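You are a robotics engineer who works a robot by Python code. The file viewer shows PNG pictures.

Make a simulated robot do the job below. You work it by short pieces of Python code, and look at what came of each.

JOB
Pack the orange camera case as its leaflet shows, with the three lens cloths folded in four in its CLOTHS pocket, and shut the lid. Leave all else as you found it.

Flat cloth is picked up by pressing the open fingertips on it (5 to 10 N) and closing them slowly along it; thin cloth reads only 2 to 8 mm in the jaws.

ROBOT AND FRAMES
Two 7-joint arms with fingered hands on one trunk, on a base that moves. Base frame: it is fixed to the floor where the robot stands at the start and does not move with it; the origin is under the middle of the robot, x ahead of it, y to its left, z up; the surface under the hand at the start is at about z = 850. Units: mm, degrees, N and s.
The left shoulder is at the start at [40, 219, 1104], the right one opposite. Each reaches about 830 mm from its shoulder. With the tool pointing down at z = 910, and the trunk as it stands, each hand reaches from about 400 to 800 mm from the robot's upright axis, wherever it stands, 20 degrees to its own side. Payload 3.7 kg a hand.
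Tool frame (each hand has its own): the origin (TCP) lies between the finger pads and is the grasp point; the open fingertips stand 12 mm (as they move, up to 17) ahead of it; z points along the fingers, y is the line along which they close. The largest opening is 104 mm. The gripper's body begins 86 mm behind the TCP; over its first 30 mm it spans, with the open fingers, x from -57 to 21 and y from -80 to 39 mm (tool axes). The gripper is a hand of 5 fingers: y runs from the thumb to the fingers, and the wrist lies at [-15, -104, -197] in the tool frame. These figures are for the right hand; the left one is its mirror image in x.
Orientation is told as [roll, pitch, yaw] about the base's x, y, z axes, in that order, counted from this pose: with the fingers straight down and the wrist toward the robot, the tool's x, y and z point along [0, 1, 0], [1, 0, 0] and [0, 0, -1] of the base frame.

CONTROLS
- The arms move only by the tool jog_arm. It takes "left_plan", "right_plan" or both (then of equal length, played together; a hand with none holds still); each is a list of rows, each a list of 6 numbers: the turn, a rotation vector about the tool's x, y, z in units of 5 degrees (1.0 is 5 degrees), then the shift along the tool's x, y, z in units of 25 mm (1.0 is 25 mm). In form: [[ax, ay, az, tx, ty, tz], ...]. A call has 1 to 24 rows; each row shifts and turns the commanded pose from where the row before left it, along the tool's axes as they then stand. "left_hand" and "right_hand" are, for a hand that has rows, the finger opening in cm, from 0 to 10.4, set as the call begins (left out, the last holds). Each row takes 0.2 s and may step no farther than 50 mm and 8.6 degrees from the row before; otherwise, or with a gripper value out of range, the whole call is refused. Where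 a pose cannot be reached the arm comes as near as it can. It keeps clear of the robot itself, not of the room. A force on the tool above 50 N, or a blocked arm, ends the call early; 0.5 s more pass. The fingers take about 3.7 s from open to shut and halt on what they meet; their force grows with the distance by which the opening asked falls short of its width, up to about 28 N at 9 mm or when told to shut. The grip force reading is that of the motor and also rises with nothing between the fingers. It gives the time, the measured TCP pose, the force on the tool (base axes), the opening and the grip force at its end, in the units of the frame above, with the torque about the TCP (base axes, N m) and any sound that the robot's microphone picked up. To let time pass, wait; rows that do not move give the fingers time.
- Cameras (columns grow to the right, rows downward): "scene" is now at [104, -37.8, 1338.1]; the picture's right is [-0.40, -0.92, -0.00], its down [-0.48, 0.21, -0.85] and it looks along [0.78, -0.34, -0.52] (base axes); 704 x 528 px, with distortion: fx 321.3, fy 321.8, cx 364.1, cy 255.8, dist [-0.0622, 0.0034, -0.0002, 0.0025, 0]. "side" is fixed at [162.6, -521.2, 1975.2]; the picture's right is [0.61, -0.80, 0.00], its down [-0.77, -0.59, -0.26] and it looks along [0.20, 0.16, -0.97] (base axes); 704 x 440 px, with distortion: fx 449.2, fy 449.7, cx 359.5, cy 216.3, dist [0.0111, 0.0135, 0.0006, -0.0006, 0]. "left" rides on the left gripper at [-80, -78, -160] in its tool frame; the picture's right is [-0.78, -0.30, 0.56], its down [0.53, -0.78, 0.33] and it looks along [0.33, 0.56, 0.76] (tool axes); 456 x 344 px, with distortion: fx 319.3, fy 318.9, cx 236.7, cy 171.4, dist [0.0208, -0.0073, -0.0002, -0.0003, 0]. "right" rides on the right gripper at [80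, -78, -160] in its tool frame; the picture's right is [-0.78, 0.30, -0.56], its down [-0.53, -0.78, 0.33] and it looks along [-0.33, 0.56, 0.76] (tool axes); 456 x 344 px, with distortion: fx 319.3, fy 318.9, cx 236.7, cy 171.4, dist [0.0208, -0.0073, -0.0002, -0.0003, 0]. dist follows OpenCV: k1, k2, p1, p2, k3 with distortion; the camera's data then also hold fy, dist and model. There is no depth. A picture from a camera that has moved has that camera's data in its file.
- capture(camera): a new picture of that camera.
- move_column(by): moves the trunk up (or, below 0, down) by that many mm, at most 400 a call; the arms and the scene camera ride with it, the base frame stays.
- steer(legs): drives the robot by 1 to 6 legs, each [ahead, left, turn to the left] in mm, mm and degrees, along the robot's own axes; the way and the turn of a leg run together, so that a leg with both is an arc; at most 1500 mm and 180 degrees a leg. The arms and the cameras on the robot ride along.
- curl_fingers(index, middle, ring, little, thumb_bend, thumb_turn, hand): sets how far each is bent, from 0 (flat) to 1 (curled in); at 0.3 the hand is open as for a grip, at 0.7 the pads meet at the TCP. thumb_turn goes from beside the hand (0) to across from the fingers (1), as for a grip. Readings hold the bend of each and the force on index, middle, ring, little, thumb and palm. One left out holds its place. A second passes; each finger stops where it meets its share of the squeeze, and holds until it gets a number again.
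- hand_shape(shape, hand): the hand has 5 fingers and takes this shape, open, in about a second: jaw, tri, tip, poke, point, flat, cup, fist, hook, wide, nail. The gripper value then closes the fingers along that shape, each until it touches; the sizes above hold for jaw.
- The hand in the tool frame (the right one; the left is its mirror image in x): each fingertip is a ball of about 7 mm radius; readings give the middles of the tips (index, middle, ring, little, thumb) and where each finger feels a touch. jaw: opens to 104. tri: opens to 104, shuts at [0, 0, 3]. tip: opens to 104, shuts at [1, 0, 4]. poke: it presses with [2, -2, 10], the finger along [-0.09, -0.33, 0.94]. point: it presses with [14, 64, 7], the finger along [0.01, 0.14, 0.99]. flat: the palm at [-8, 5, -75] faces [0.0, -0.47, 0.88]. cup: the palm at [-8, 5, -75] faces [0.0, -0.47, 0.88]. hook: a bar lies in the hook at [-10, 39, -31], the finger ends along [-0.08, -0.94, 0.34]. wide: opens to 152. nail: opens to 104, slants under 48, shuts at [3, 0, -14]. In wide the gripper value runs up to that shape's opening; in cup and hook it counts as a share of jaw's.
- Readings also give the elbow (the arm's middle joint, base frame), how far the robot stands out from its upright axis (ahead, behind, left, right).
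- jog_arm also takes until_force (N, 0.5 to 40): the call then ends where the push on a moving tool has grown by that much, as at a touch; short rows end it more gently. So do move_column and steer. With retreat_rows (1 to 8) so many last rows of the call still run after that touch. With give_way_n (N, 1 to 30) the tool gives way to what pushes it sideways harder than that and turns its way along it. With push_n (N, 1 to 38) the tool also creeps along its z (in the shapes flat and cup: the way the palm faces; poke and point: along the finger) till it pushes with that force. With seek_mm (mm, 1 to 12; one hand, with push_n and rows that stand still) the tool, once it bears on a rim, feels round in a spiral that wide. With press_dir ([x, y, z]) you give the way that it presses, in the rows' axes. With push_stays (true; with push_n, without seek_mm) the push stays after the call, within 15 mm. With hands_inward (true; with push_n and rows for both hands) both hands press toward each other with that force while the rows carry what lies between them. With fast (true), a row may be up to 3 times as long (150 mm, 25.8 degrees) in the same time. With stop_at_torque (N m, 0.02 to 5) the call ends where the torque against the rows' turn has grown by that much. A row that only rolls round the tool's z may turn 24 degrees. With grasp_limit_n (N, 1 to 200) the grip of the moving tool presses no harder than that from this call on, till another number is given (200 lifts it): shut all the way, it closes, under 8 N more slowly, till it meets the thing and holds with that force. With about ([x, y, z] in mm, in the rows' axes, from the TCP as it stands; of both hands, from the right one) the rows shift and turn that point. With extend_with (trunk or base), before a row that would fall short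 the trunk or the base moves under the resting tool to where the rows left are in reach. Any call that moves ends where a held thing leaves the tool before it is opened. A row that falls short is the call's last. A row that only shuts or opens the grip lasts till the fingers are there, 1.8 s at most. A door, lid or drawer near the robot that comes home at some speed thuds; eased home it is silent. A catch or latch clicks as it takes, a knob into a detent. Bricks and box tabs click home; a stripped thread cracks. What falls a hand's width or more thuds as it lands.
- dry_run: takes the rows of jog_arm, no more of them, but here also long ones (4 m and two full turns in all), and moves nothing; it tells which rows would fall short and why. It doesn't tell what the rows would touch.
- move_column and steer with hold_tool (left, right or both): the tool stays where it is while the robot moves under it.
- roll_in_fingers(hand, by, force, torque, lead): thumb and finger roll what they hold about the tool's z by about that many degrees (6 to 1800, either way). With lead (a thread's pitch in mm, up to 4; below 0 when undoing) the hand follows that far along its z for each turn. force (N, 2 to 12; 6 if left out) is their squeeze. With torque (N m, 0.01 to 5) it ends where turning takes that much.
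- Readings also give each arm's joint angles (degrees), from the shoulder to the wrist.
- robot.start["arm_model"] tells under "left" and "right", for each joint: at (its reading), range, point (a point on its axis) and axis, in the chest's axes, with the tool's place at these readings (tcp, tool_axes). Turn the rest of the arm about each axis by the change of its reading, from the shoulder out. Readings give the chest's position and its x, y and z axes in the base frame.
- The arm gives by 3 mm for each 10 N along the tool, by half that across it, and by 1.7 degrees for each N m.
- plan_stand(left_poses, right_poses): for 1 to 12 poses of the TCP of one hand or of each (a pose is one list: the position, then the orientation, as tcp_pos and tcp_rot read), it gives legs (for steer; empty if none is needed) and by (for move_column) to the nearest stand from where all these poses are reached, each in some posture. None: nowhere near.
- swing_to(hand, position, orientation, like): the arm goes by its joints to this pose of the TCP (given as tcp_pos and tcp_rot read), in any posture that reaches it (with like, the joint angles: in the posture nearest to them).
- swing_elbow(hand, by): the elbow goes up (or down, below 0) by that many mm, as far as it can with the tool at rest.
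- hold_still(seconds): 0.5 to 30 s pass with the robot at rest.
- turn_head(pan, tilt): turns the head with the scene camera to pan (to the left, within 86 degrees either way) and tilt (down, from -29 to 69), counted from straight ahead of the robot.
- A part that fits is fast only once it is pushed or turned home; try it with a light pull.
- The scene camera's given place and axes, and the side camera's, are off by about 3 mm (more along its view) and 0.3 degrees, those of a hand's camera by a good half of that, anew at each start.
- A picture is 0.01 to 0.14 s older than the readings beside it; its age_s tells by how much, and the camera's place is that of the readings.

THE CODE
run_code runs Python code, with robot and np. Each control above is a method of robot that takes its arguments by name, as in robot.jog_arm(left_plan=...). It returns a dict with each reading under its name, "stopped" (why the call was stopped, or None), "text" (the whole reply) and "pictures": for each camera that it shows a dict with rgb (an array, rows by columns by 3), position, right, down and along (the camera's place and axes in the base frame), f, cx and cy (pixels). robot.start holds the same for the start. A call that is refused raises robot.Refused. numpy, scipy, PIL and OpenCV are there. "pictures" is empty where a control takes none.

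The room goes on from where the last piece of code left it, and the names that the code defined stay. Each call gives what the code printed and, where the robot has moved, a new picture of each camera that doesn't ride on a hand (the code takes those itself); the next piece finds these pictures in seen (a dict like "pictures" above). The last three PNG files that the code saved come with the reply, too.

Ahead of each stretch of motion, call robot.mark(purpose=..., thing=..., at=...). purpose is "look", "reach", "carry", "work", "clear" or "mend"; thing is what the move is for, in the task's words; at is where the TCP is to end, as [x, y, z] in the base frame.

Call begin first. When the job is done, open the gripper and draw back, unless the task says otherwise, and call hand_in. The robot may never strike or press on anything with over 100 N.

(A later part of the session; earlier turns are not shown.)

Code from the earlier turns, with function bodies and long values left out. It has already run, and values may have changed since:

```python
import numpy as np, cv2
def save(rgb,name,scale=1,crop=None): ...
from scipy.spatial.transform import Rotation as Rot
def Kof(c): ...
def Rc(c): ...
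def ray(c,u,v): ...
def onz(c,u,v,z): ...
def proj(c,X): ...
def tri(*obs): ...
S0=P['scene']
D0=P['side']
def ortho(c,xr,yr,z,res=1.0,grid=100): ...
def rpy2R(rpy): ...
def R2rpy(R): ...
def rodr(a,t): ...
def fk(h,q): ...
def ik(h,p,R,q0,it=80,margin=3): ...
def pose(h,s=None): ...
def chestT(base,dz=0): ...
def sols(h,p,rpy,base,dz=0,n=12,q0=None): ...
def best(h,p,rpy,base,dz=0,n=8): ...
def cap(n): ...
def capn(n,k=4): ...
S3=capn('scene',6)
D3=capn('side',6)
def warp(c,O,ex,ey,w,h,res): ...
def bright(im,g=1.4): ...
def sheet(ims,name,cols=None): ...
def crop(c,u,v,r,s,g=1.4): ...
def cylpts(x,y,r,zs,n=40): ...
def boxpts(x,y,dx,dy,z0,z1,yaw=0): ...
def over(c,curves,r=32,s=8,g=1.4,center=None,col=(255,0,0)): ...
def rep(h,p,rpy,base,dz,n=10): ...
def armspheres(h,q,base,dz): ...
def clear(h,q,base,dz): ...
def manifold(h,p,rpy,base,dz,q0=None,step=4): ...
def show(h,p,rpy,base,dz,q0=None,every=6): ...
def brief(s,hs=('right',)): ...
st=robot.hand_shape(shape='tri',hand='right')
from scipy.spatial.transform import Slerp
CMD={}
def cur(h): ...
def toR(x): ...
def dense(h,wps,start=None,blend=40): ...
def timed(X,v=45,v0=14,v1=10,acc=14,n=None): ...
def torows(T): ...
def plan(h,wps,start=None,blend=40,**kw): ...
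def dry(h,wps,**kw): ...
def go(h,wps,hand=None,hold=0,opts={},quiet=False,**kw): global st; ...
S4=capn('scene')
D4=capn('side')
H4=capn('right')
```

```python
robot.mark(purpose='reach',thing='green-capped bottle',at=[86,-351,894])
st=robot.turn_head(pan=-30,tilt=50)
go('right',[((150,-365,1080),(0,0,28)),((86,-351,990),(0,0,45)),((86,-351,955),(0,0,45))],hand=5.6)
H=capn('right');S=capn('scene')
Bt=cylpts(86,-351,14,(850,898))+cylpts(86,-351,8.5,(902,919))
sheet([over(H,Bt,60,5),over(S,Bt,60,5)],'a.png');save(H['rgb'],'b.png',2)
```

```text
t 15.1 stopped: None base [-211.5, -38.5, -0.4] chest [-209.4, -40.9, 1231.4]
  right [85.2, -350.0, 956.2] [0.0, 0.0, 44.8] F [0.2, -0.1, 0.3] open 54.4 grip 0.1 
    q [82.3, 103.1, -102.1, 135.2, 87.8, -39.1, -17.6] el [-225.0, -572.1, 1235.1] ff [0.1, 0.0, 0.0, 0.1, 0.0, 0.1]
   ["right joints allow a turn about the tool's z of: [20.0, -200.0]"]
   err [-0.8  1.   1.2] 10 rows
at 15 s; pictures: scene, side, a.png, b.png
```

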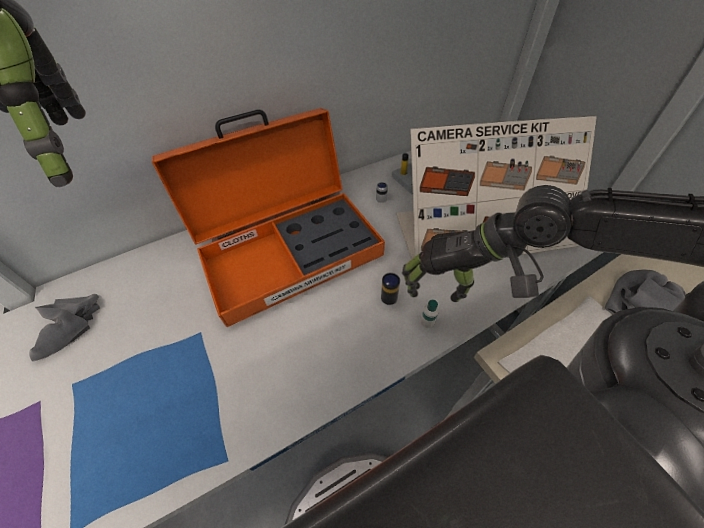

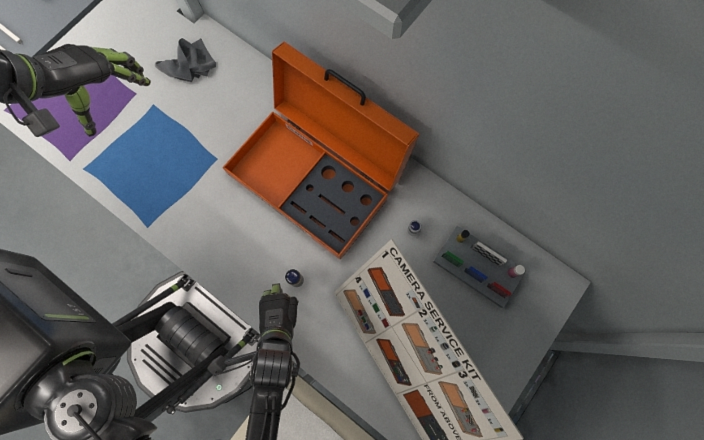

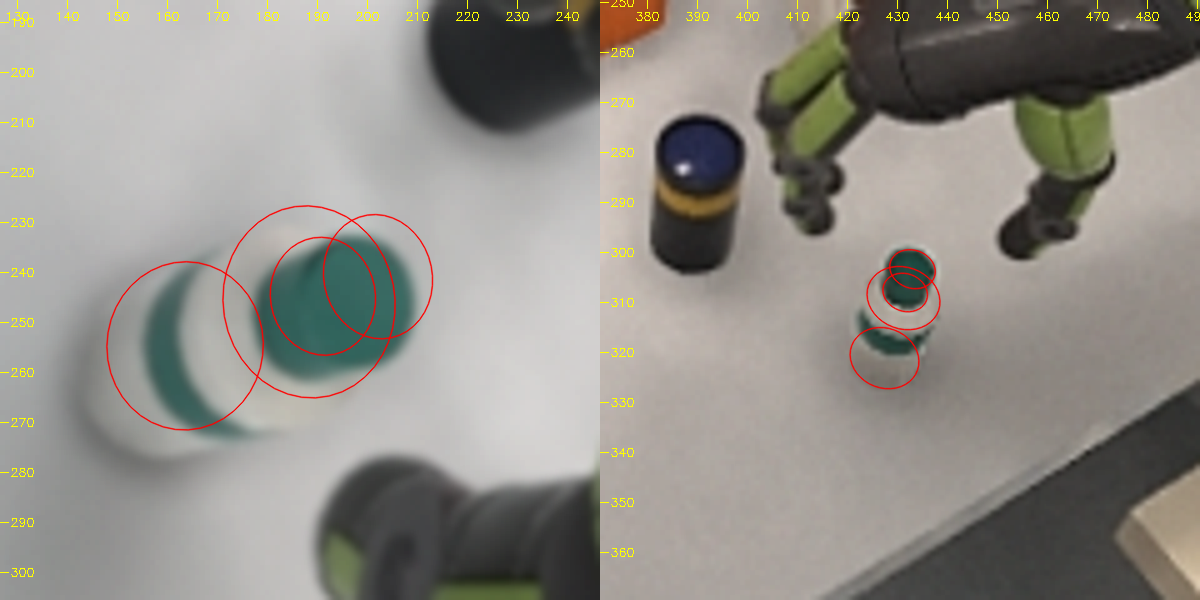

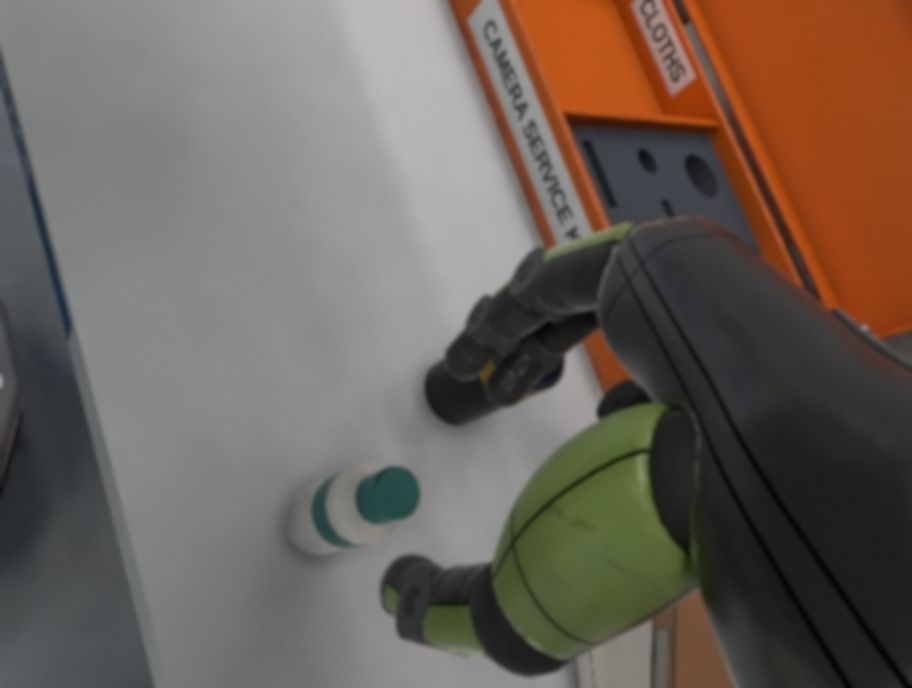

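```python
def tips(h,s=None):
    s=s or st;p,R=pose(h,s);return np.array(s[h+'_fingertips'])@R.T+p
def ball(c,X,r=7,n=24):
    d=np.array(X)-c['position'];d/=np.linalg.norm(d);a=np.cross(d,[0.3,0.2,1]);a/=np.linalg.norm(a);b=np.cross(d,a);t=np.linspace(0,2*np.pi,n+1)
    return np.array(X)+r*(np.cos(t)[:,None]*a+np.sin(t)[:,None]*b)
T=tips('right');print(st['right_fingertips'])
sheet([over(H,[ball(H,T[i]) for i in (0,1,4)],80,5),over(S,[ball(S,T[i]) for i in (0,1,4)],40,10)],'a.png')
print(onz(H,197.8,245.3,919),onz(H,159,260.5,850),tri((H,197.8,245.3),(S,432.2,303.2)))
```

```text
[[9.0, 34.7, 3.7], [-9.0, 35.0, 3.4], [-25.0, -7.9, -55.8], [-36.2, -8.1, -62.2], [0.6, -36.2, 3.1]]
[  81.5 -352.8  919. ] [  80.3 -354.3  850. ] (array([  88.5, -353.5,  910.2]), [1.9, 1.9])
at 15 s; pictures: a.png
```

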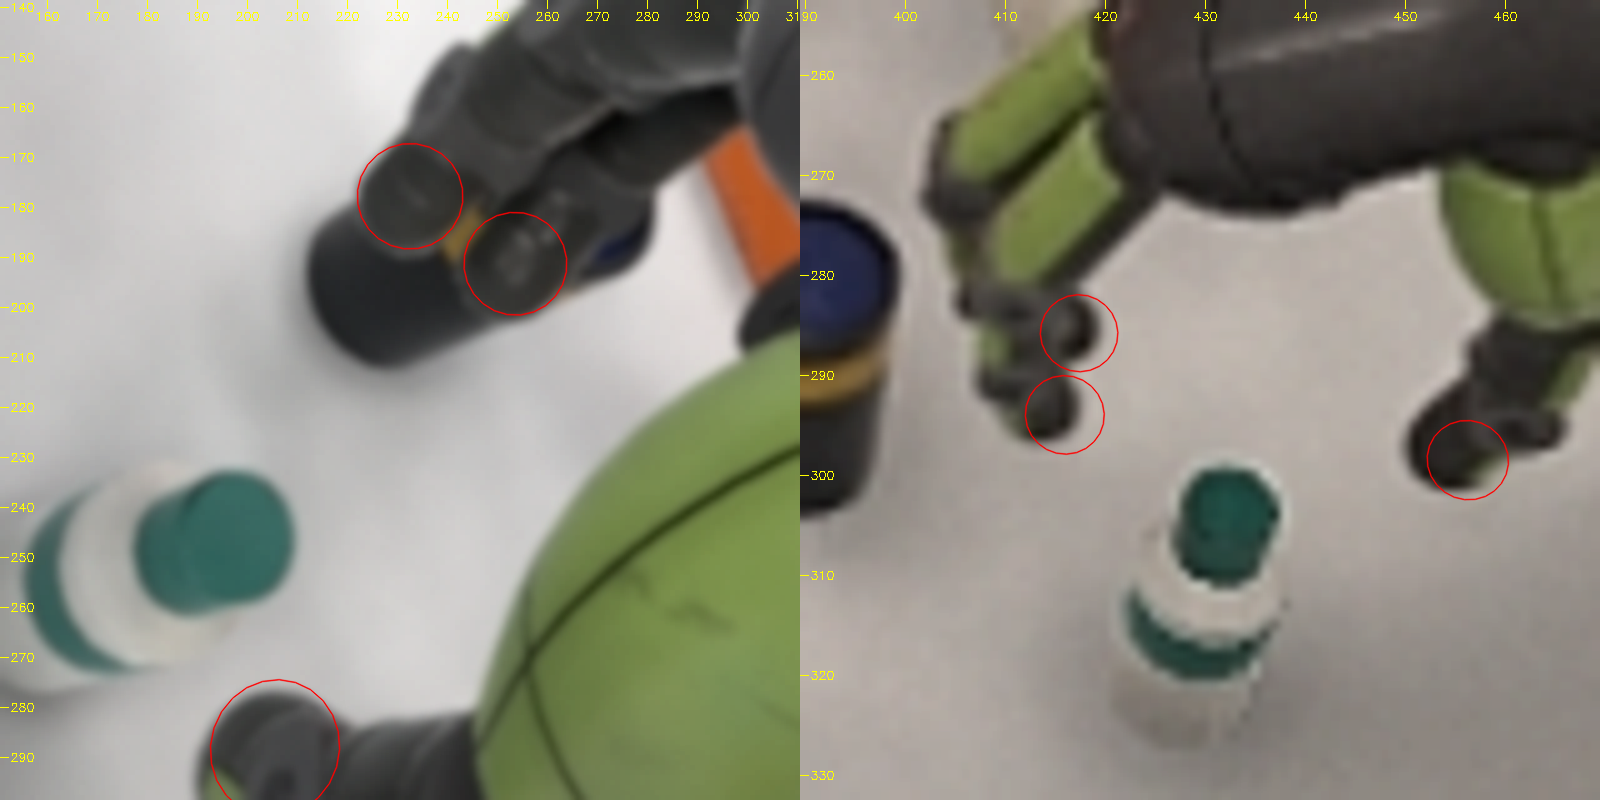

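```python
from scipy.optimize import least_squares
def shiftcam(c,d): 
    c2=dict(c);c2['position']=np.array(c['position'])+d;return c2
def fitdelta(c,pts,uvs):
    f=lambda d:(proj(shiftcam(c,d),pts)-np.array(uvs)).ravel()
    o=least_squares(f,np.zeros(3));return o.x,o.fun
print(fitdelta(H,[[374,-196.5,884],[436,-208.5,884],[86,-351,919],[173,-314,850]],[[322.8,79.8],[350.3,87.5],[197.8,245.3],[229.5,194.5]]))
go('right',[((81.4,-353,893),(0,0,45))],v=25,v1=8)
def grip(h,w,limit=None,n=1,**opts):
    global st
    a={h+'_plan':[[0.]*6]*n,h+'_hand':w};a.update(opts)
    if limit: a['grasp_limit_n']=limit
    st=robot.jog_arm(**a);brief(st,(h,));print('   tips',st[h+'_fingertips'])
robot.mark(purpose='reach',thing='green-capped bottle',at=[81,-353,893])
grip('right',0,9)
H=capn('right');save(H['rgb'],'b.png',2)
```

```text
(array([2.6, 2.7, 0.6]), array([-0.4, -0.7, -0.9, -1.2,  2.3,  0.5, -2.6,  0.7]))
t 16.5 stopped: None base [-211.5, -38.5, -0.4] chest [-209.4, -40.9, 1231.5]
  right [80.8, -352.9, 893.4] [0.1, -0.1, 45.3] F [0.4, -0.1, 0.4] open 54.4 grip 0.1 
    q [75.2, 98.3, -109.8, 130.0, 79.8, -26.6, -17.7] el [-200.1, -575.0, 1232.2] ff [0.0, 0.0, 0.0, 0.0, 0.0, 0.0]
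   ["right joints allow a turn about the tool's z of: [0.0, -210.0]"]
   err [-0.6  0.1  0.4] 4 rows
t 19.2 stopped: None base [-211.5, -38.5, -0.4] chest [-209.3, -40.9, 1231.4]
  right [80.9, -353.0, 893.5] [0.1, -0.1, 45.4] F [0.3, -0.3, 0.4] open 17.2 grip 7.2 
    q [75.2, 98.3, -109.8, 130.0, 79.9, -26.6, -17.8] el [-201.0, -575.1, 1232.0] ff [3.7, 3.1, 0.0, 0.1, 6.9, 0.0]
   ["right joints allow a turn about the tool's z of: [0.0, -210.0]"]
   tips [[9.6, 8.6, 4.3], [-8.0, 12.4, 4.5], [-25.2, -6.7, -60.5], [-35.8, -7.2, -66.2], [0.0, -25.9, 3.0]]
at 19 s; pictures: scene, side, b.png
```

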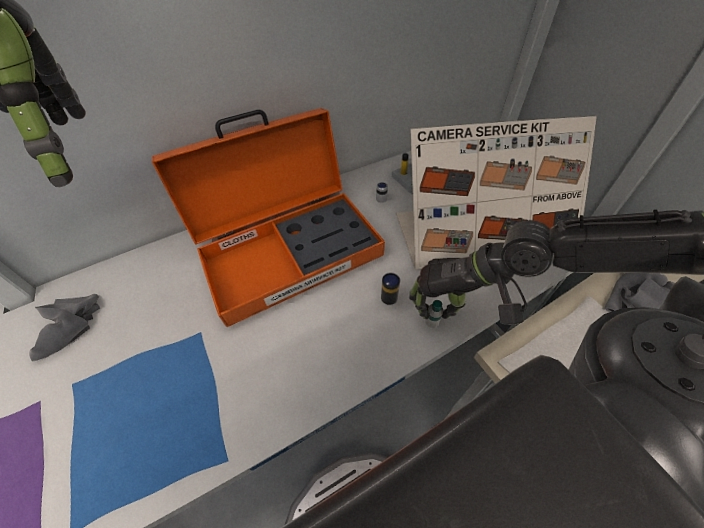

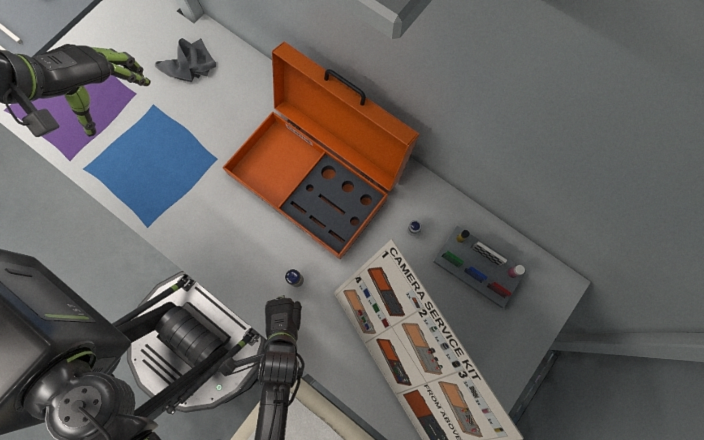

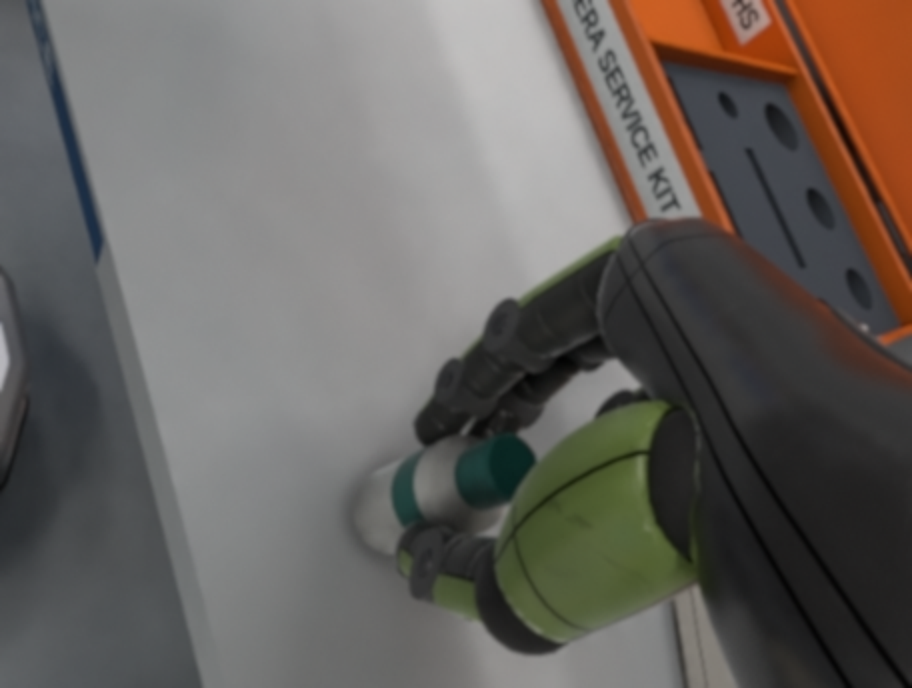

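```python
Hgrip=H;st_grip=st
robot.mark(purpose='carry',thing='green-capped bottle',at=[438,-331,898])
go('right',[((83,-352,985),(0,0,42)),((300,-325,1010),(0,0,5)),((438,-331,990),(0,0,-10)),((438,-331,950),(0,0,-10))])
H=capn('right');S=capn('scene')
save(H['rgb'],'b.png',3)
```

```text
t 22.3 stopped: None base [-211.5, -38.5, -0.4] chest [-207.5, -40.9, 1229.2]
  right [439.0, -331.5, 949.4] [-0.2, 0.0, -9.9] F [0.3, 0.0, -0.3] open 16.0 grip 9.4 
    q [84.3, 42.4, -95.9, 73.6, 59.0, -53.8, 53.4] el [73.9, -458.9, 1203.0] ff [4.7, 3.9, 0.0, 0.0, 8.6, 0.0]
   ["right joints allow a turn about the tool's z of: [80.0, -70.0]"]
   err [ 1.  -0.5 -0.6] 13 rows
at 22 s; pictures: scene, side, b.png
```

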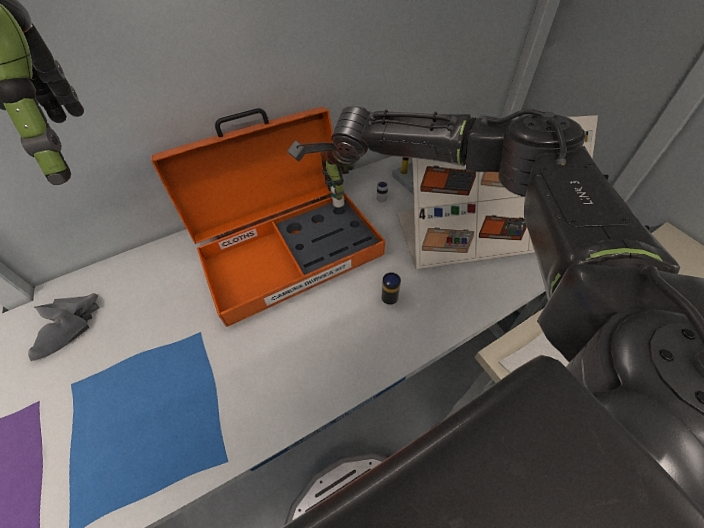

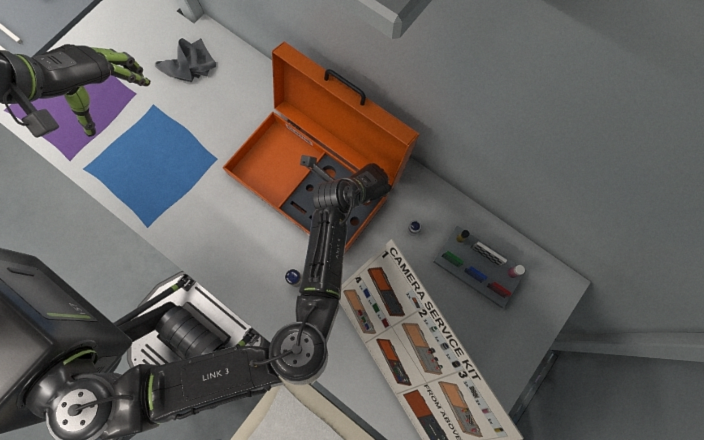

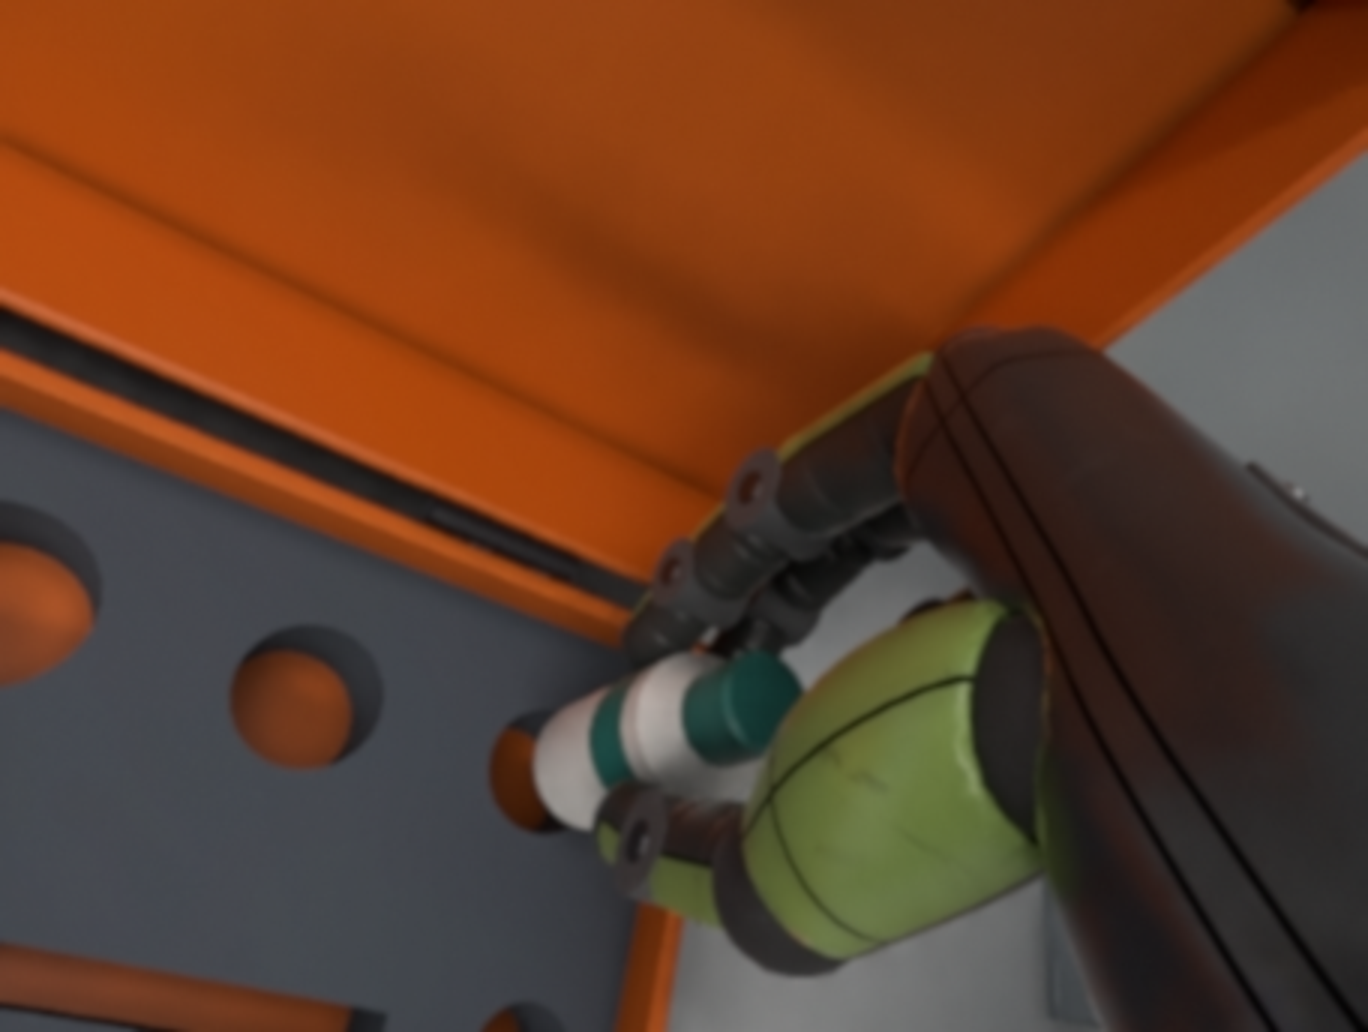

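```python
from scipy.ndimage import map_coordinates, gaussian_filter
ZF=884.
FO={'big':['c',436,-208.5,19.],'mid':['c',436.4,-271.5,16.],'bot':['c',436.4,-331,15.],'yel':['c',374,-196.5,10.],'pink':['c',374.5,-342,12.2],
    'chart':['r',374.3,-268.7,10.,82.],'red':['r',316,-206.5,9.5,48.],'green':['r',316,-268.5,9.5,48.],'blue':['r',316,-330,9.5,48.]}
def outline(f,n=48):
    if f[0]=='c':
        t=np.linspace(0,2*np.pi,n,endpoint=False);N=np.c_[np.cos(t),np.sin(t),0*t]
        return np.array([f[1],f[2],ZF])+f[3]*N,N
    Pp=[];N=[]
    for sg in (1,-1):
        for y in np.linspace(-f[4]/2+3,f[4]/2-3,20):Pp.append([f[1]+sg*f[3]/2,f[2]+y,ZF]);N.append([sg,0,0])
        for x in np.linspace(-f[3]/2+2.5,f[3]/2-2.5,4):Pp.append([f[1]+x,f[2]+sg*f[4]/2,ZF]);N.append([0,sg,0])
    return np.array(Pp),np.array(N,float)
def closed(f):
    if f[0]=='c': return cylpts(f[1],f[2],f[3],(ZF,))[0]
    return boxpts(f[1],f[2],f[3],f[4],ZF,ZF)[0]
def edges(c,Pp,N,img,rad=2.5,thr=2.5):
    uv=proj(c,Pp);Tn=np.cross(N,[0,0,1.]) if abs(N[:,2]).max()<1e-6 else None
    tg=proj(c,Pp+.2*Tn)-uv;n=np.c_[tg[:,1],-tg[:,0]];n/=np.linalg.norm(n,axis=1)[:,None]
    n*=np.sign(((proj(c,Pp+.2*N)-uv)*n).sum(1))[:,None]
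    s=np.arange(-rad-.5,rad+.51,.1);Q=uv[:,None]+s[None,:,None]*n[:,None]
    I=map_coordinates(img,[Q[...,1],Q[...,0]],order=3,mode='nearest');G=I[:,10:]-I[:,:-10];ss=s[5:-5]
    k=G.argmax(1);g=G.max(1);hh,ww=img.shape
    ok=(g>thr)&(k>0)&(k<len(ss)-1)&(uv[:,0]>4)&(uv[:,0]<ww-5)&(uv[:,1]>4)&(uv[:,1]<hh-5)
    return uv+ss[k][:,None]*n,n,ok
def fitfoam(c,names,d0=(0,0,0),fixz=False,mask=None,rads=(5,3,2,2)):
    img=gaussian_filter(c['rgb'][...,2].astype(float),.5);d=np.array(d0,float)
    Pp=np.vstack([outline(FO[k])[0] for k in names]);N=np.vstack([outline(FO[k])[1] for k in names])
    for rad in rads:
        e,n,ok=edges(shiftcam(c,d),Pp,N,img,rad)
        if mask is not None: ok&=mask(e)
        f=lambda x:np.r_[((proj(shiftcam(c,x),Pp[ok])-e[ok])*n[ok]).sum(1),(x[2]-d0[2])*(100 if fixz else .3)]
        o=least_squares(f,d,loss='cauchy',f_scale=.4);d=o.x
    return d,np.median(np.abs(o.fun)),ok.sum()
def fitfeat(c,k):
    img=gaussian_filter(c['rgb'][...,2].astype(float),.5);f=list(FO[k])
    for rad in (2,1.5,1.5):
        Pp,N=outline(f);e,n,ok=edges(c,Pp,N,img,rad)
        if ok.sum()<24: return None
        o=least_squares(lambda x:((proj(c,outline([f[0]]+list(x))[0][ok])-e[ok])*n[ok]).sum(1),f[1:],loss='cauchy',f_scale=.3);f=[f[0]]+list(o.x)
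    return np.array(f[1:])
allk=list(FO);resF={k:[] for k in FO}
for nm,c,d0 in [('S0',S0,(0,0,0)),('S3',S3,(0,0,0)),('S4',S4,(0,0,0)),('D4',D4,(-1,0,0)),('H4',H4,(2,0,0))]:
    d,m,n=fitfoam(c,allk,d0,rads=(3,2,1.5,1.5));print(nm,d,round(m,2),n)
    for k in FO:
        x=fitfeat(shiftcam(c,d),k)
        if x is not None: resF[k].append(x)
for k in FO: print(k,np.round(np.median(resF[k],0),2),np.round(np.std(resF[k],0),2))
```

```text
S0 [ 0.5 -0.2 -0.7] 0.1 432
S3 [-0.3 -0.4 -0.1] 0.1 432
S4 [-0.  -0.4 -0.1] 0.1 432
D4 [-2.9 -0.5  6. ] 0.2 373
H4 [2.3 1.9 2. ] 0.4 409
big [ 436.4 -208.5   18.9] [0.3 0.2 0.2]
mid [ 436.6 -271.8   15.9] [0.1 0.3 0.3]
bot [ 436.4 -330.8   14.8] [0.3 0.3 0.3]
yel [ 374.  -196.5    9.7] [0.3 0.2 0.3]
pink [ 374.5 -342.    11.7] [0.9 0.1 0.7]
chart [ 374.2 -268.6    9.8   82. ] [0.  0.1 0.5 0.1]
red [ 315.8 -206.6    9.6   48.2] [0.1 0.1 0.1 0.4]
green [ 316.  -268.2    9.6   47.7] [0.  1.3 0.5 2.5]
blue [ 316.2 -329.8    9.6   47.9] [0.3 0.3 0.5 0.4]
at 22 s; pictures: none, as the robot has not moved
```

```python
FO={'big':['c',436.4,-208.5,19.],'mid':['c',436.4,-271.7,16.],'bot':['c',436.4,-330.8,15.],'yel':['c',374.2,-196.5,10.],'pink':['c',374.3,-342,12.],
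    'chart':['r',374.2,-268.6,10.,82.],'red':['r',316,-206.6,9.8,48.],'green':['r',316,-268.3,9.8,48.],'blue':['r',316,-329.9,9.8,48.]}
d,m,n=fitfoam(H,['big','mid','chart','bot','pink'],(2,2,0));print(d,m,n)
Hc=shiftcam(H,d)
def toolcurves(curves,h='right',d=0,s=None):
    p,R=pose(h,s);return [c@R.T+p+d for c in curves]
def tcyl(b,t,r,fr,n=40):
    b=np.array(b,float);t=np.array(t,float);a=(t-b)/np.linalg.norm(t-b);u=np.cross(a,[0,1,0]);u/=np.linalg.norm(u);v=np.cross(a,u);th=np.linspace(0,2*np.pi,n+1)
    return [b+a*f+r*(np.cos(th)[:,None]*u+np.sin(th)[:,None]*v) for f in fr]
def ontool(c,u,v,zt,h='right',s=None):
    p,R=pose(h,s);o,dd=ray(c,u,v);o=R.T@(o-p);dd=R.T@dd;return o+dd*(zt-o[2])/dd[2]
print(ontool(H,255,232.5,-25.5),ontool(H,195.5,254,44))
cur_=toolcurves(tcyl((-2,-7,44),(-2,-7,-25),13.5,(0,47))+tcyl((-2,-7,44),(-2,-7,-25),8.5,(53,69)),d=d)
sheet([over(Hc,[closed(f) for f in FO.values()]+cur_,130,5,center=[436,-300,900])],'a.png')
dS=fitfoam(S,['big','mid','chart','yel','pink','red','green','blue'],rads=(2,1.5,1.5))[0];print(dS)
sheet([over(Hc,[closed(FO['bot'])]+cur_,60,7,center=[436,-331,930]),over(shiftcam(S,dS),[closed(FO['bot'])]+cur_,20,21,center=[436,-331,915])],'b.png')
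```

```text
[ 4.4  2.5 -0.1] 0.22033758305888257 125
[ -2.5  -6.1 -25.5] [-3.6 -7.7 44. ]
[-1.1 -0.7 -0.5]
at 22 s; pictures: a.png, b.png
```

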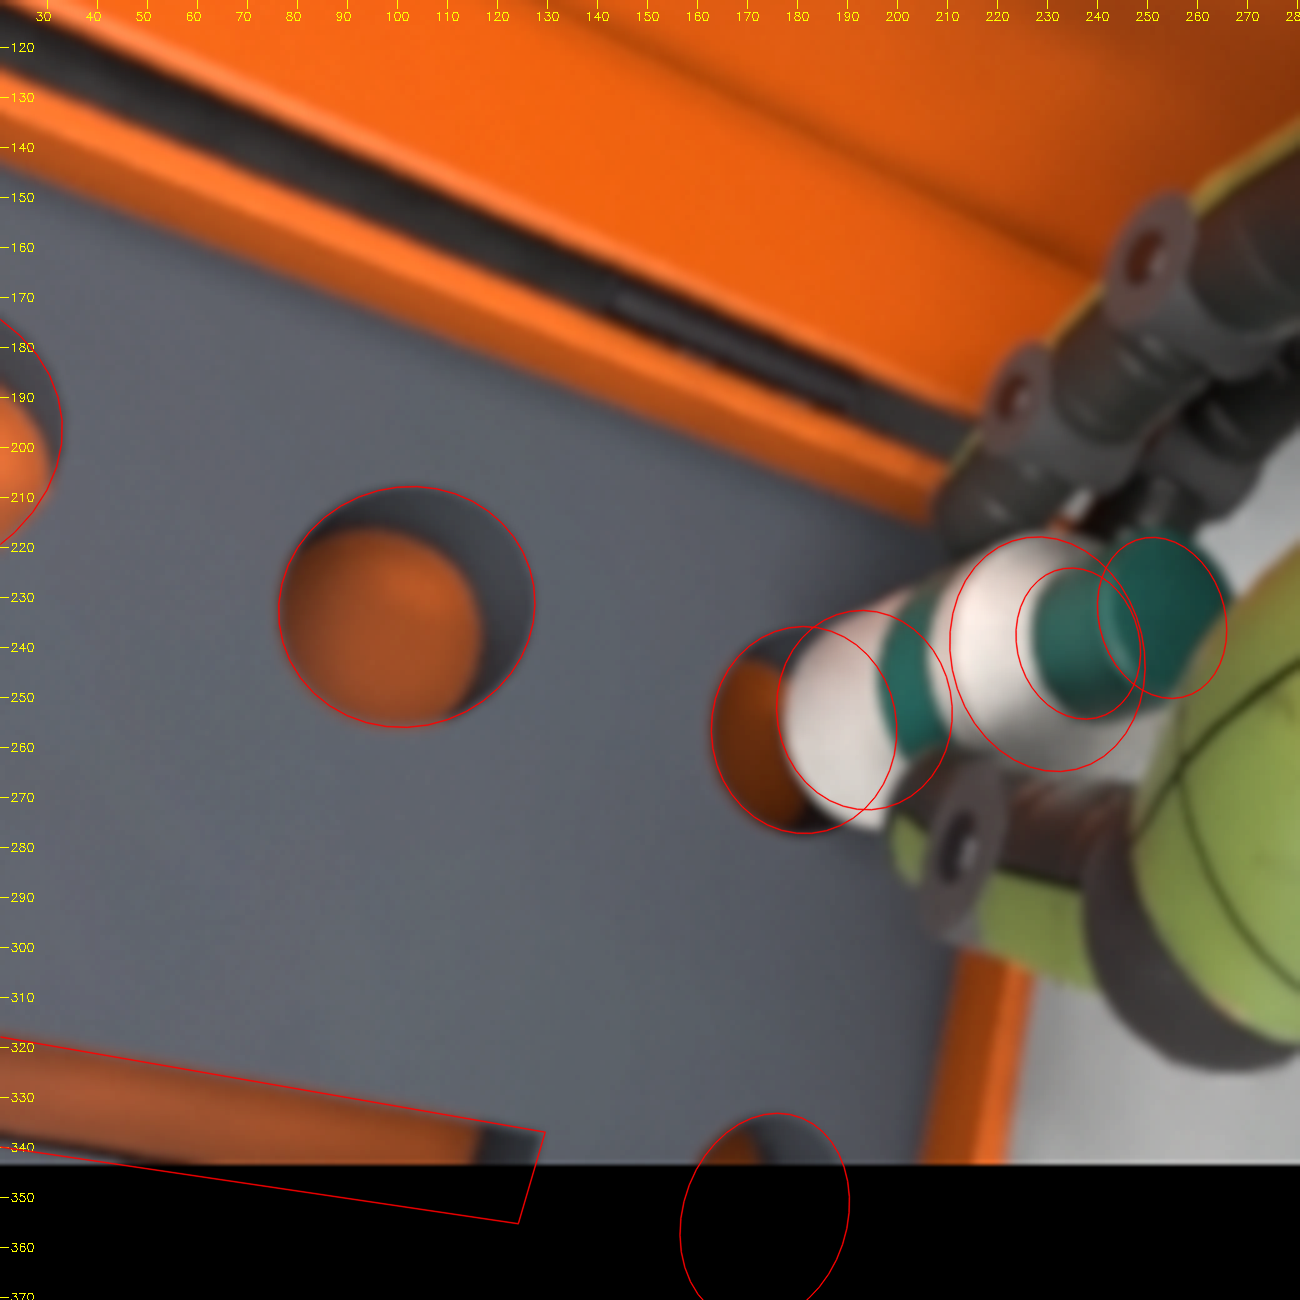

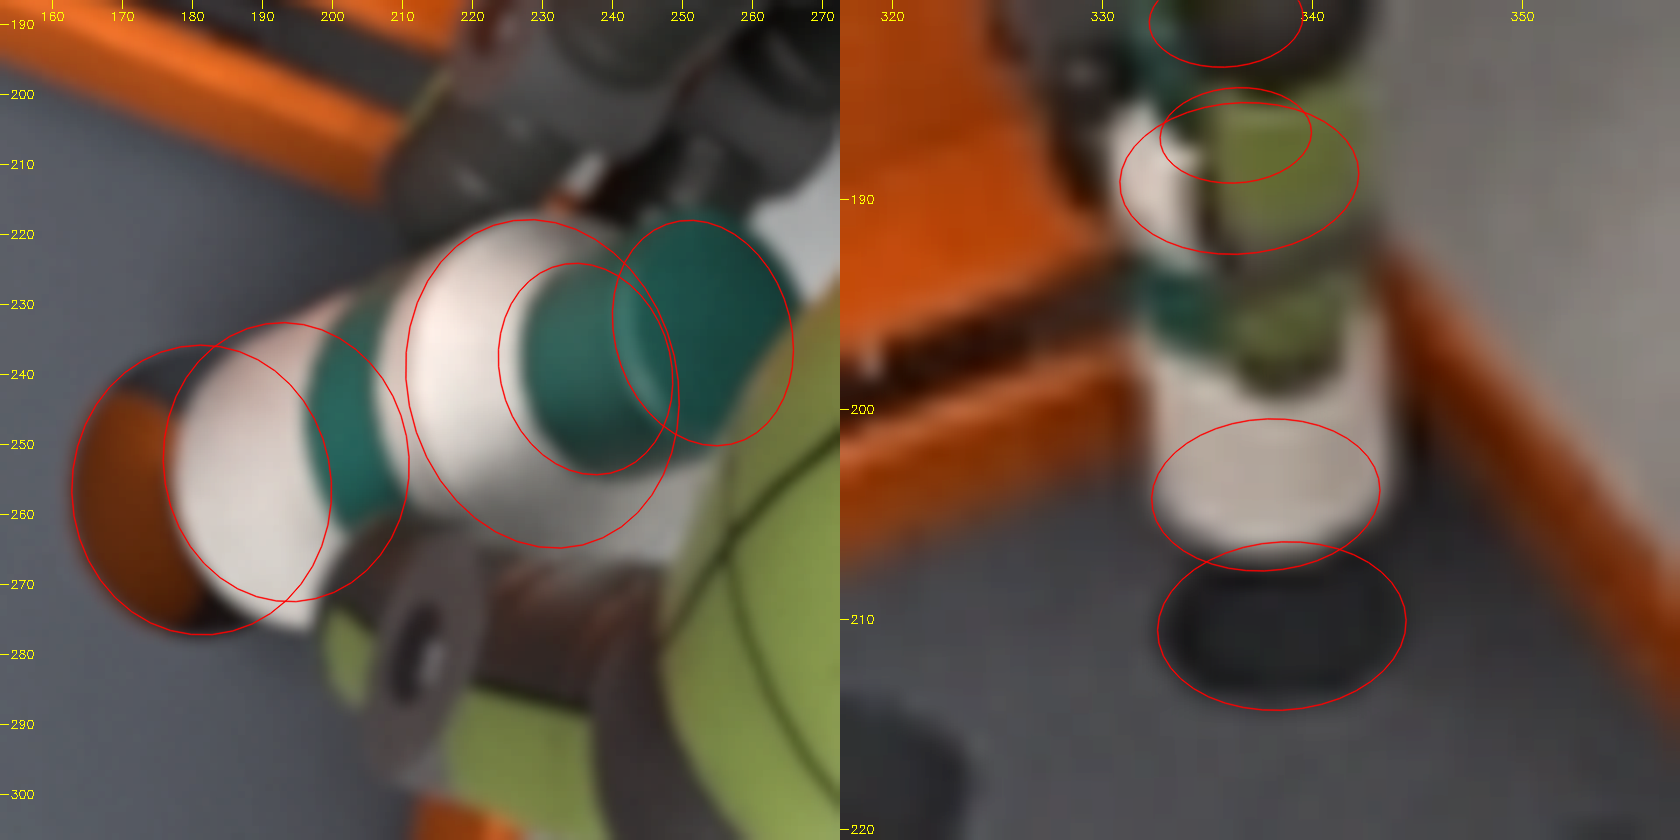

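```python
def alignR(R,a_tool):
    a=R@(np.array(a_tool,float)/np.linalg.norm(a_tool));v=np.cross(a,[0,0,1.]);s=np.linalg.norm(v)
    return Rot.from_rotvec(v/max(s,1e-9)*np.arcsin(s)).as_matrix()@R
b=ontool(H,196,255,42.5);t=ontool(H,254.6,232.6,-27);print(b,t)
p,R=pose('right');print('foot world',p+R@b+d)
R1=alignR(R,t-b);print(R2rpy(R1))
def tcpfor(R1,b,d,xyz): return np.array(xyz,float)-R1@b-d
hx,hy=FO['bot'][1:3]
print(tcpfor(R1,b,d,(hx,hy,856)))
go('right',[(tcpfor(R1,b,d,(hx,hy,893)),R1),(tcpfor(R1,b,d,(hx,hy,856)),R1)],blend=5,v=8,v0=8,v1=5,opts=dict(until_force=4))
H2=capn('right');save(H2['rgb'],'b.png',2)
```

```text
[-3.6 -8.6 42.5] [ -1.4  -7.  -27. ]
foot world [ 434.2 -331.2  906.8]
[ 1.8 -1.3 -9.9]
[ 439.9 -332.4  898.9]
t 24.7 stopped: None base [-211.5, -38.5, -0.4] chest [-207.3, -40.7, 1229.2]
  right [439.5, -332.5, 898.7] [1.7, -1.0, -10.4] F [-0.3, 0.1, -0.2] open 16.0 grip 9.0 
    q [78.1, 41.7, -95.5, 70.8, 54.5, -47.2, 56.9] el [71.8, -456.2, 1175.9] ff [5.0, 4.0, 0.0, 0.1, 8.8, 0.1]
   ["right joints allow a turn about the tool's z of: [80.0, -20.0]"]
   err [-0.4 -0.1 -0.2] 7 rows
at 25 s; pictures: scene, side, b.png
```

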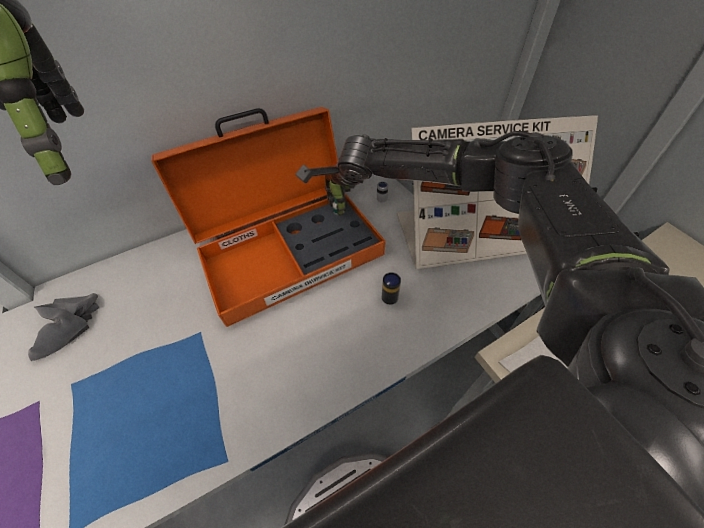

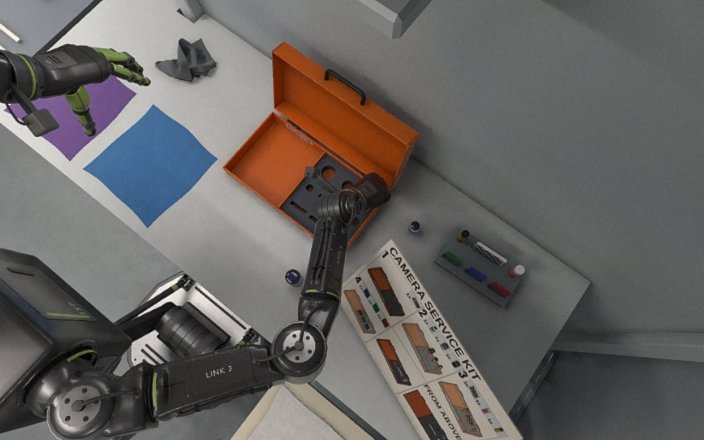

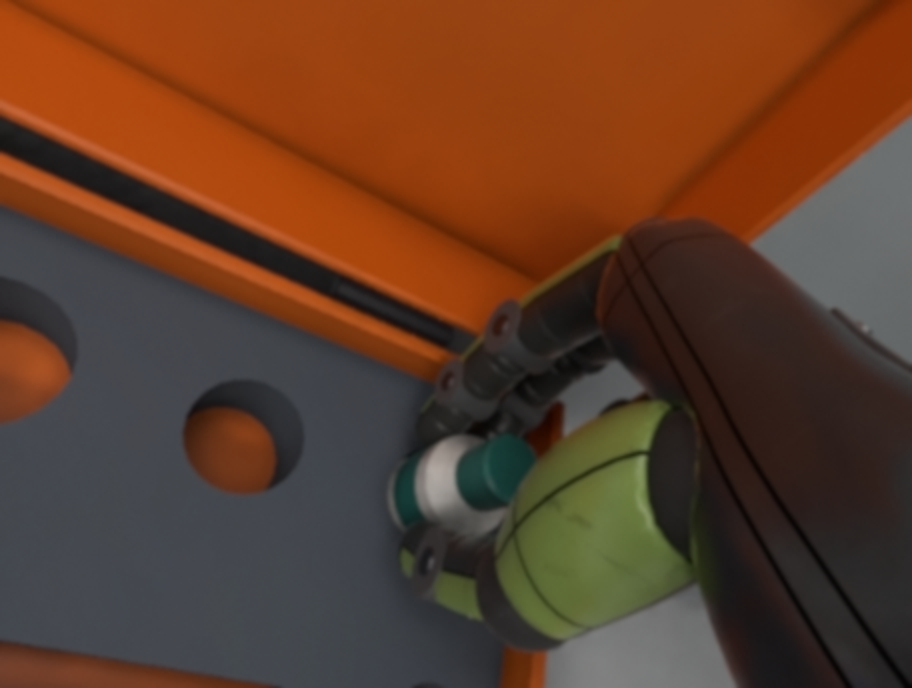

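```python
def go(h,wps,hand=None,hold=0,opts={},quiet=False,pre=[],**kw):
    global st
    p0,R0_=cur(h);T0=[(p0,R0_)]
    for dv in pre: T0.append((T0[-1][0]+np.array(dv,float),R0_))
    T=T0[:-1]+plan(h,wps,start=T0[-1],**kw);rows=torows(T)+[[0.]*6]*hold
    k=int(np.ceil(len(rows)/24));per=int(np.ceil(len(rows)/k))
    for i in range(0,len(rows),per):
        a={h+'_plan':rows[i:i+per]};a.update(opts)
        if hand is not None and i==0:a[h+'_hand']=hand
        st=robot.jog_arm(**a)
        if st['stopped']: break
    if not quiet or st['stopped']: brief(st,(h,)); print('   err',np.array(st[h+'_tcp_pos'])-T[-1][0],len(rows),'rows')
    return st
robot.mark(purpose='reach',thing='black lens',at=[170,-316,903])
p,R=pose('right')
go('right',[(p+[-3,0,70],(0,0,-10)),((300,-320,1000),(0,0,8)),((170,-316.5,985),(0,0,25)),((170,-316.5,955),(0,0,25))],hand=6.2,pre=[(0,0,-.7),(0,0,-.7),(-1,0,0),(-2,0,3)],blend=30)
H=capn('right');S=capn('scene')
Lb=cylpts(170,-316.5,18,(850,915))
sheet([over(H,Lb,60,7),crop(S,335,215,30,14)],'a.png')
```

```text
t 29.3 stopped: None base [-211.4, -38.5, -0.4] chest [-208.6, -40.9, 1232.4]
  right [168.8, -317.8, 953.6] [-0.1, -0.5, 25.3] F [0.0, -0.1, 0.4] open 62.4 grip 0.0 
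    q [80.2, 85.2, -98.7, 131.8, 56.6, -43.4, 33.3] el [-127.9, -572.7, 1221.9] ff [0.1, 0.0, 0.1, 0.0, 0.0, 0.0]
   ["right joints allow a turn about the tool's z of: [120.0, -210.0]"]
   err [-1.2 -1.3 -1.4] 14 rows
at 29 s; pictures: scene, side, a.png
```

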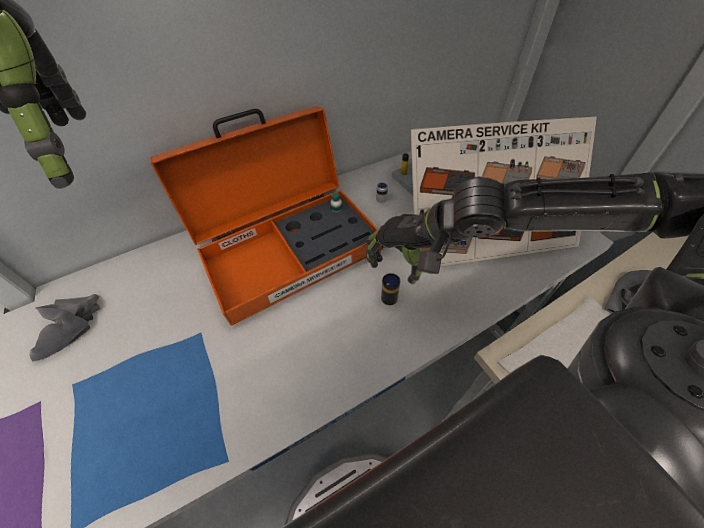

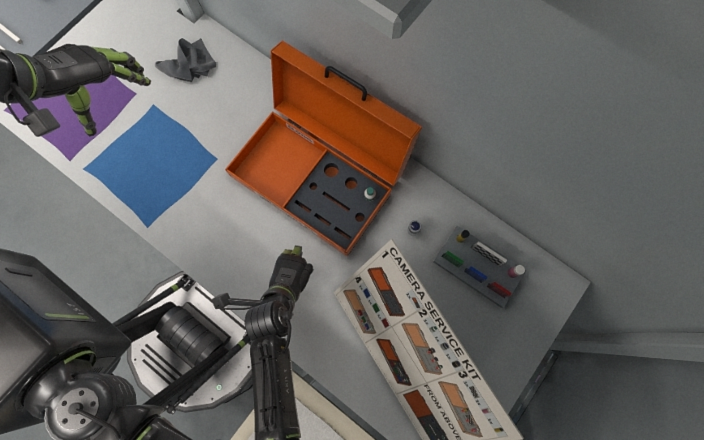

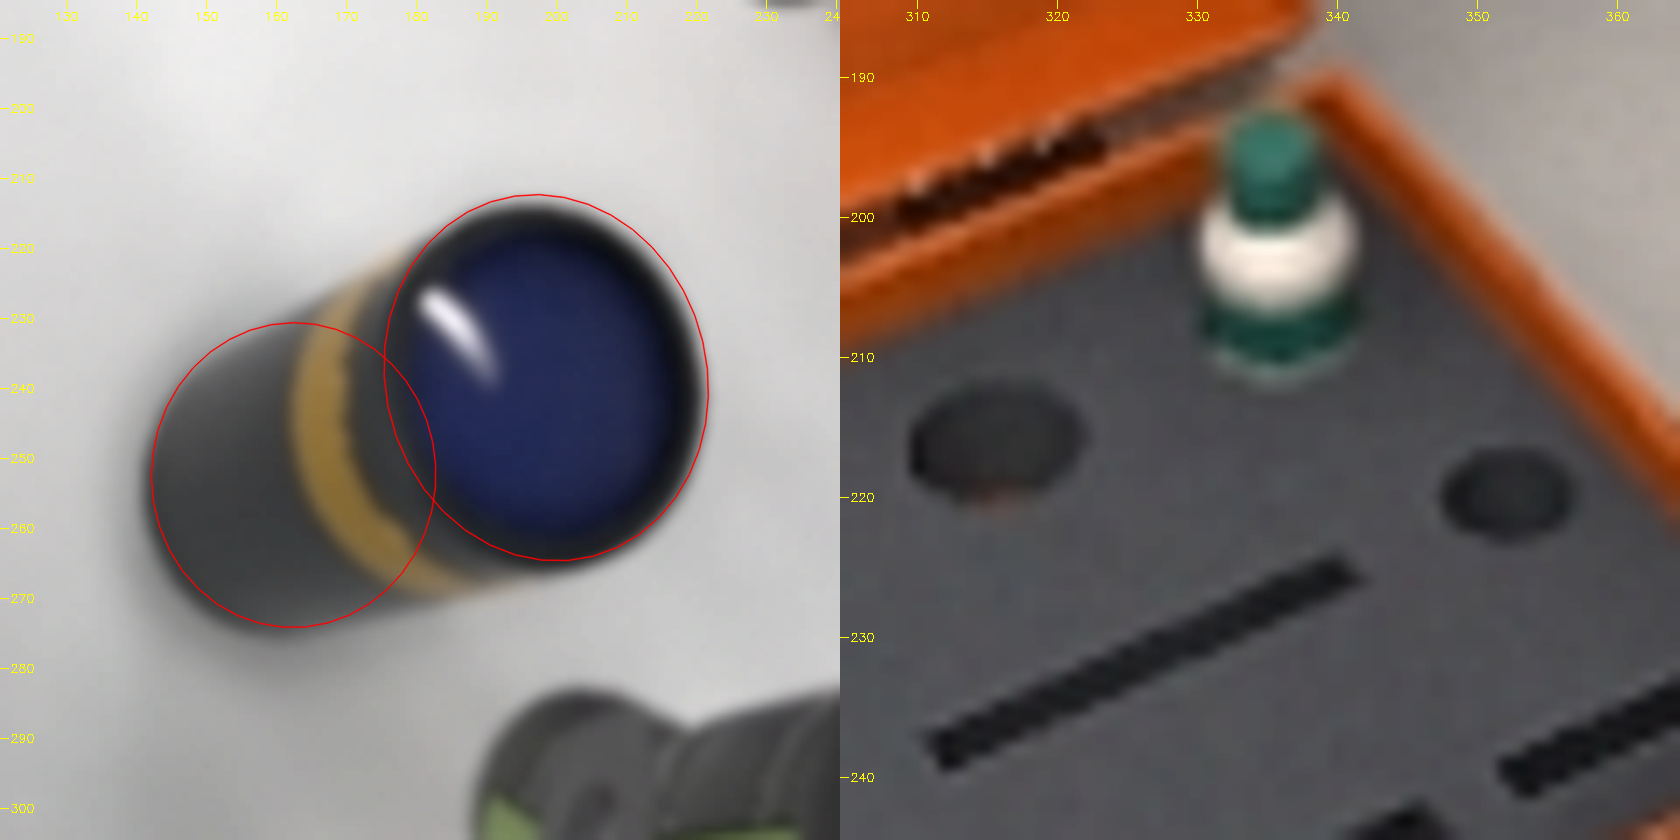

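```python
D5=capn('side')
sheet([bright(ortho(c,(240,600),(-420,60),888,0.6,50),1.5) for c in (D4,D5)],'a.png',1)
print(st['text'])
```

```text
time_s: 29.3
left_tcp_pos: [213.2, 22.0, 1309.3]
left_tcp_rot: [-0.1, 0.0, 0.4]
left_ft_force: [0.2, 0.1, 0.1]
left_torque: [-0.02, 0.02, 0.0]
left_opening: 103.6
left_grasp_force: 0.0
left_shape: jaw
left_bend: [0.3, 0.3, 0.3, 0.3, 0.3, 0.97]
left_finger forces: [0.0, 0.0, 0.1, 0.0, 0.1, 0.1]
left_fingertips: [[-6.3, 57.5, 2.7], [11.5, 59.0, 4.1], [28.5, 59.5, 0.3], [42.6, 57.7, -18.8], [0.4, -59.0, 1.5]]
left_joint angles: [129.9, 28.5, -83.9, 102.3, 94.0, -97.0, 74.8]
left_elbow: [49.9, 312.8, 1419.9]
right_tcp_pos: [168.8, -317.8, 953.6]
right_tcp_rot: [-0.1, -0.5, 25.3]
right_ft_force: [0.0, -0.1, 0.4]
right_torque: [-0.01, 0.02, 0.01]
right_opening: 62.4
right_grasp_force: 0.0
right_shape: tri
right_bend: [0.46, 0.46, 0.95, 0.96, 0.46, 1.0]
right_finger forces: [0.1, 0.0, 0.1, 0.0, 0.0, 0.0]
right_fingertips: [[8.6, 37.1, 4.0], [-8.5, 38.1, 4.3], [-24.7, -7.3, -54.4], [-36.8, -8.2, -62.2], [0.2, -39.3, 3.0]]
right_joint angles: [80.2, 85.2, -98.7, 131.8, 56.6, -43.4, 33.3]
right_elbow: [-127.9, -572.7, 1221.9]
right joints allow a turn about the tool's z of: [120.0, -210.0]
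trunk travel left (down, up): [-470.0, 2.0]
robot x, y, heading: [-211.4, -38.5, -0.4]
stands out: [500.0, 290.0, 410.0, 600.0]
chest position: [-208.6, -40.9, 1232.4]
chest axes: [[1.0, -0.0035, -0.0018], [0.0035, 1.0, 0.0013], [0.0018, -0.0013, 1.0]]
head pan, tilt: [-30.0, 50.1]
at 29 s; pictures: a.png
```

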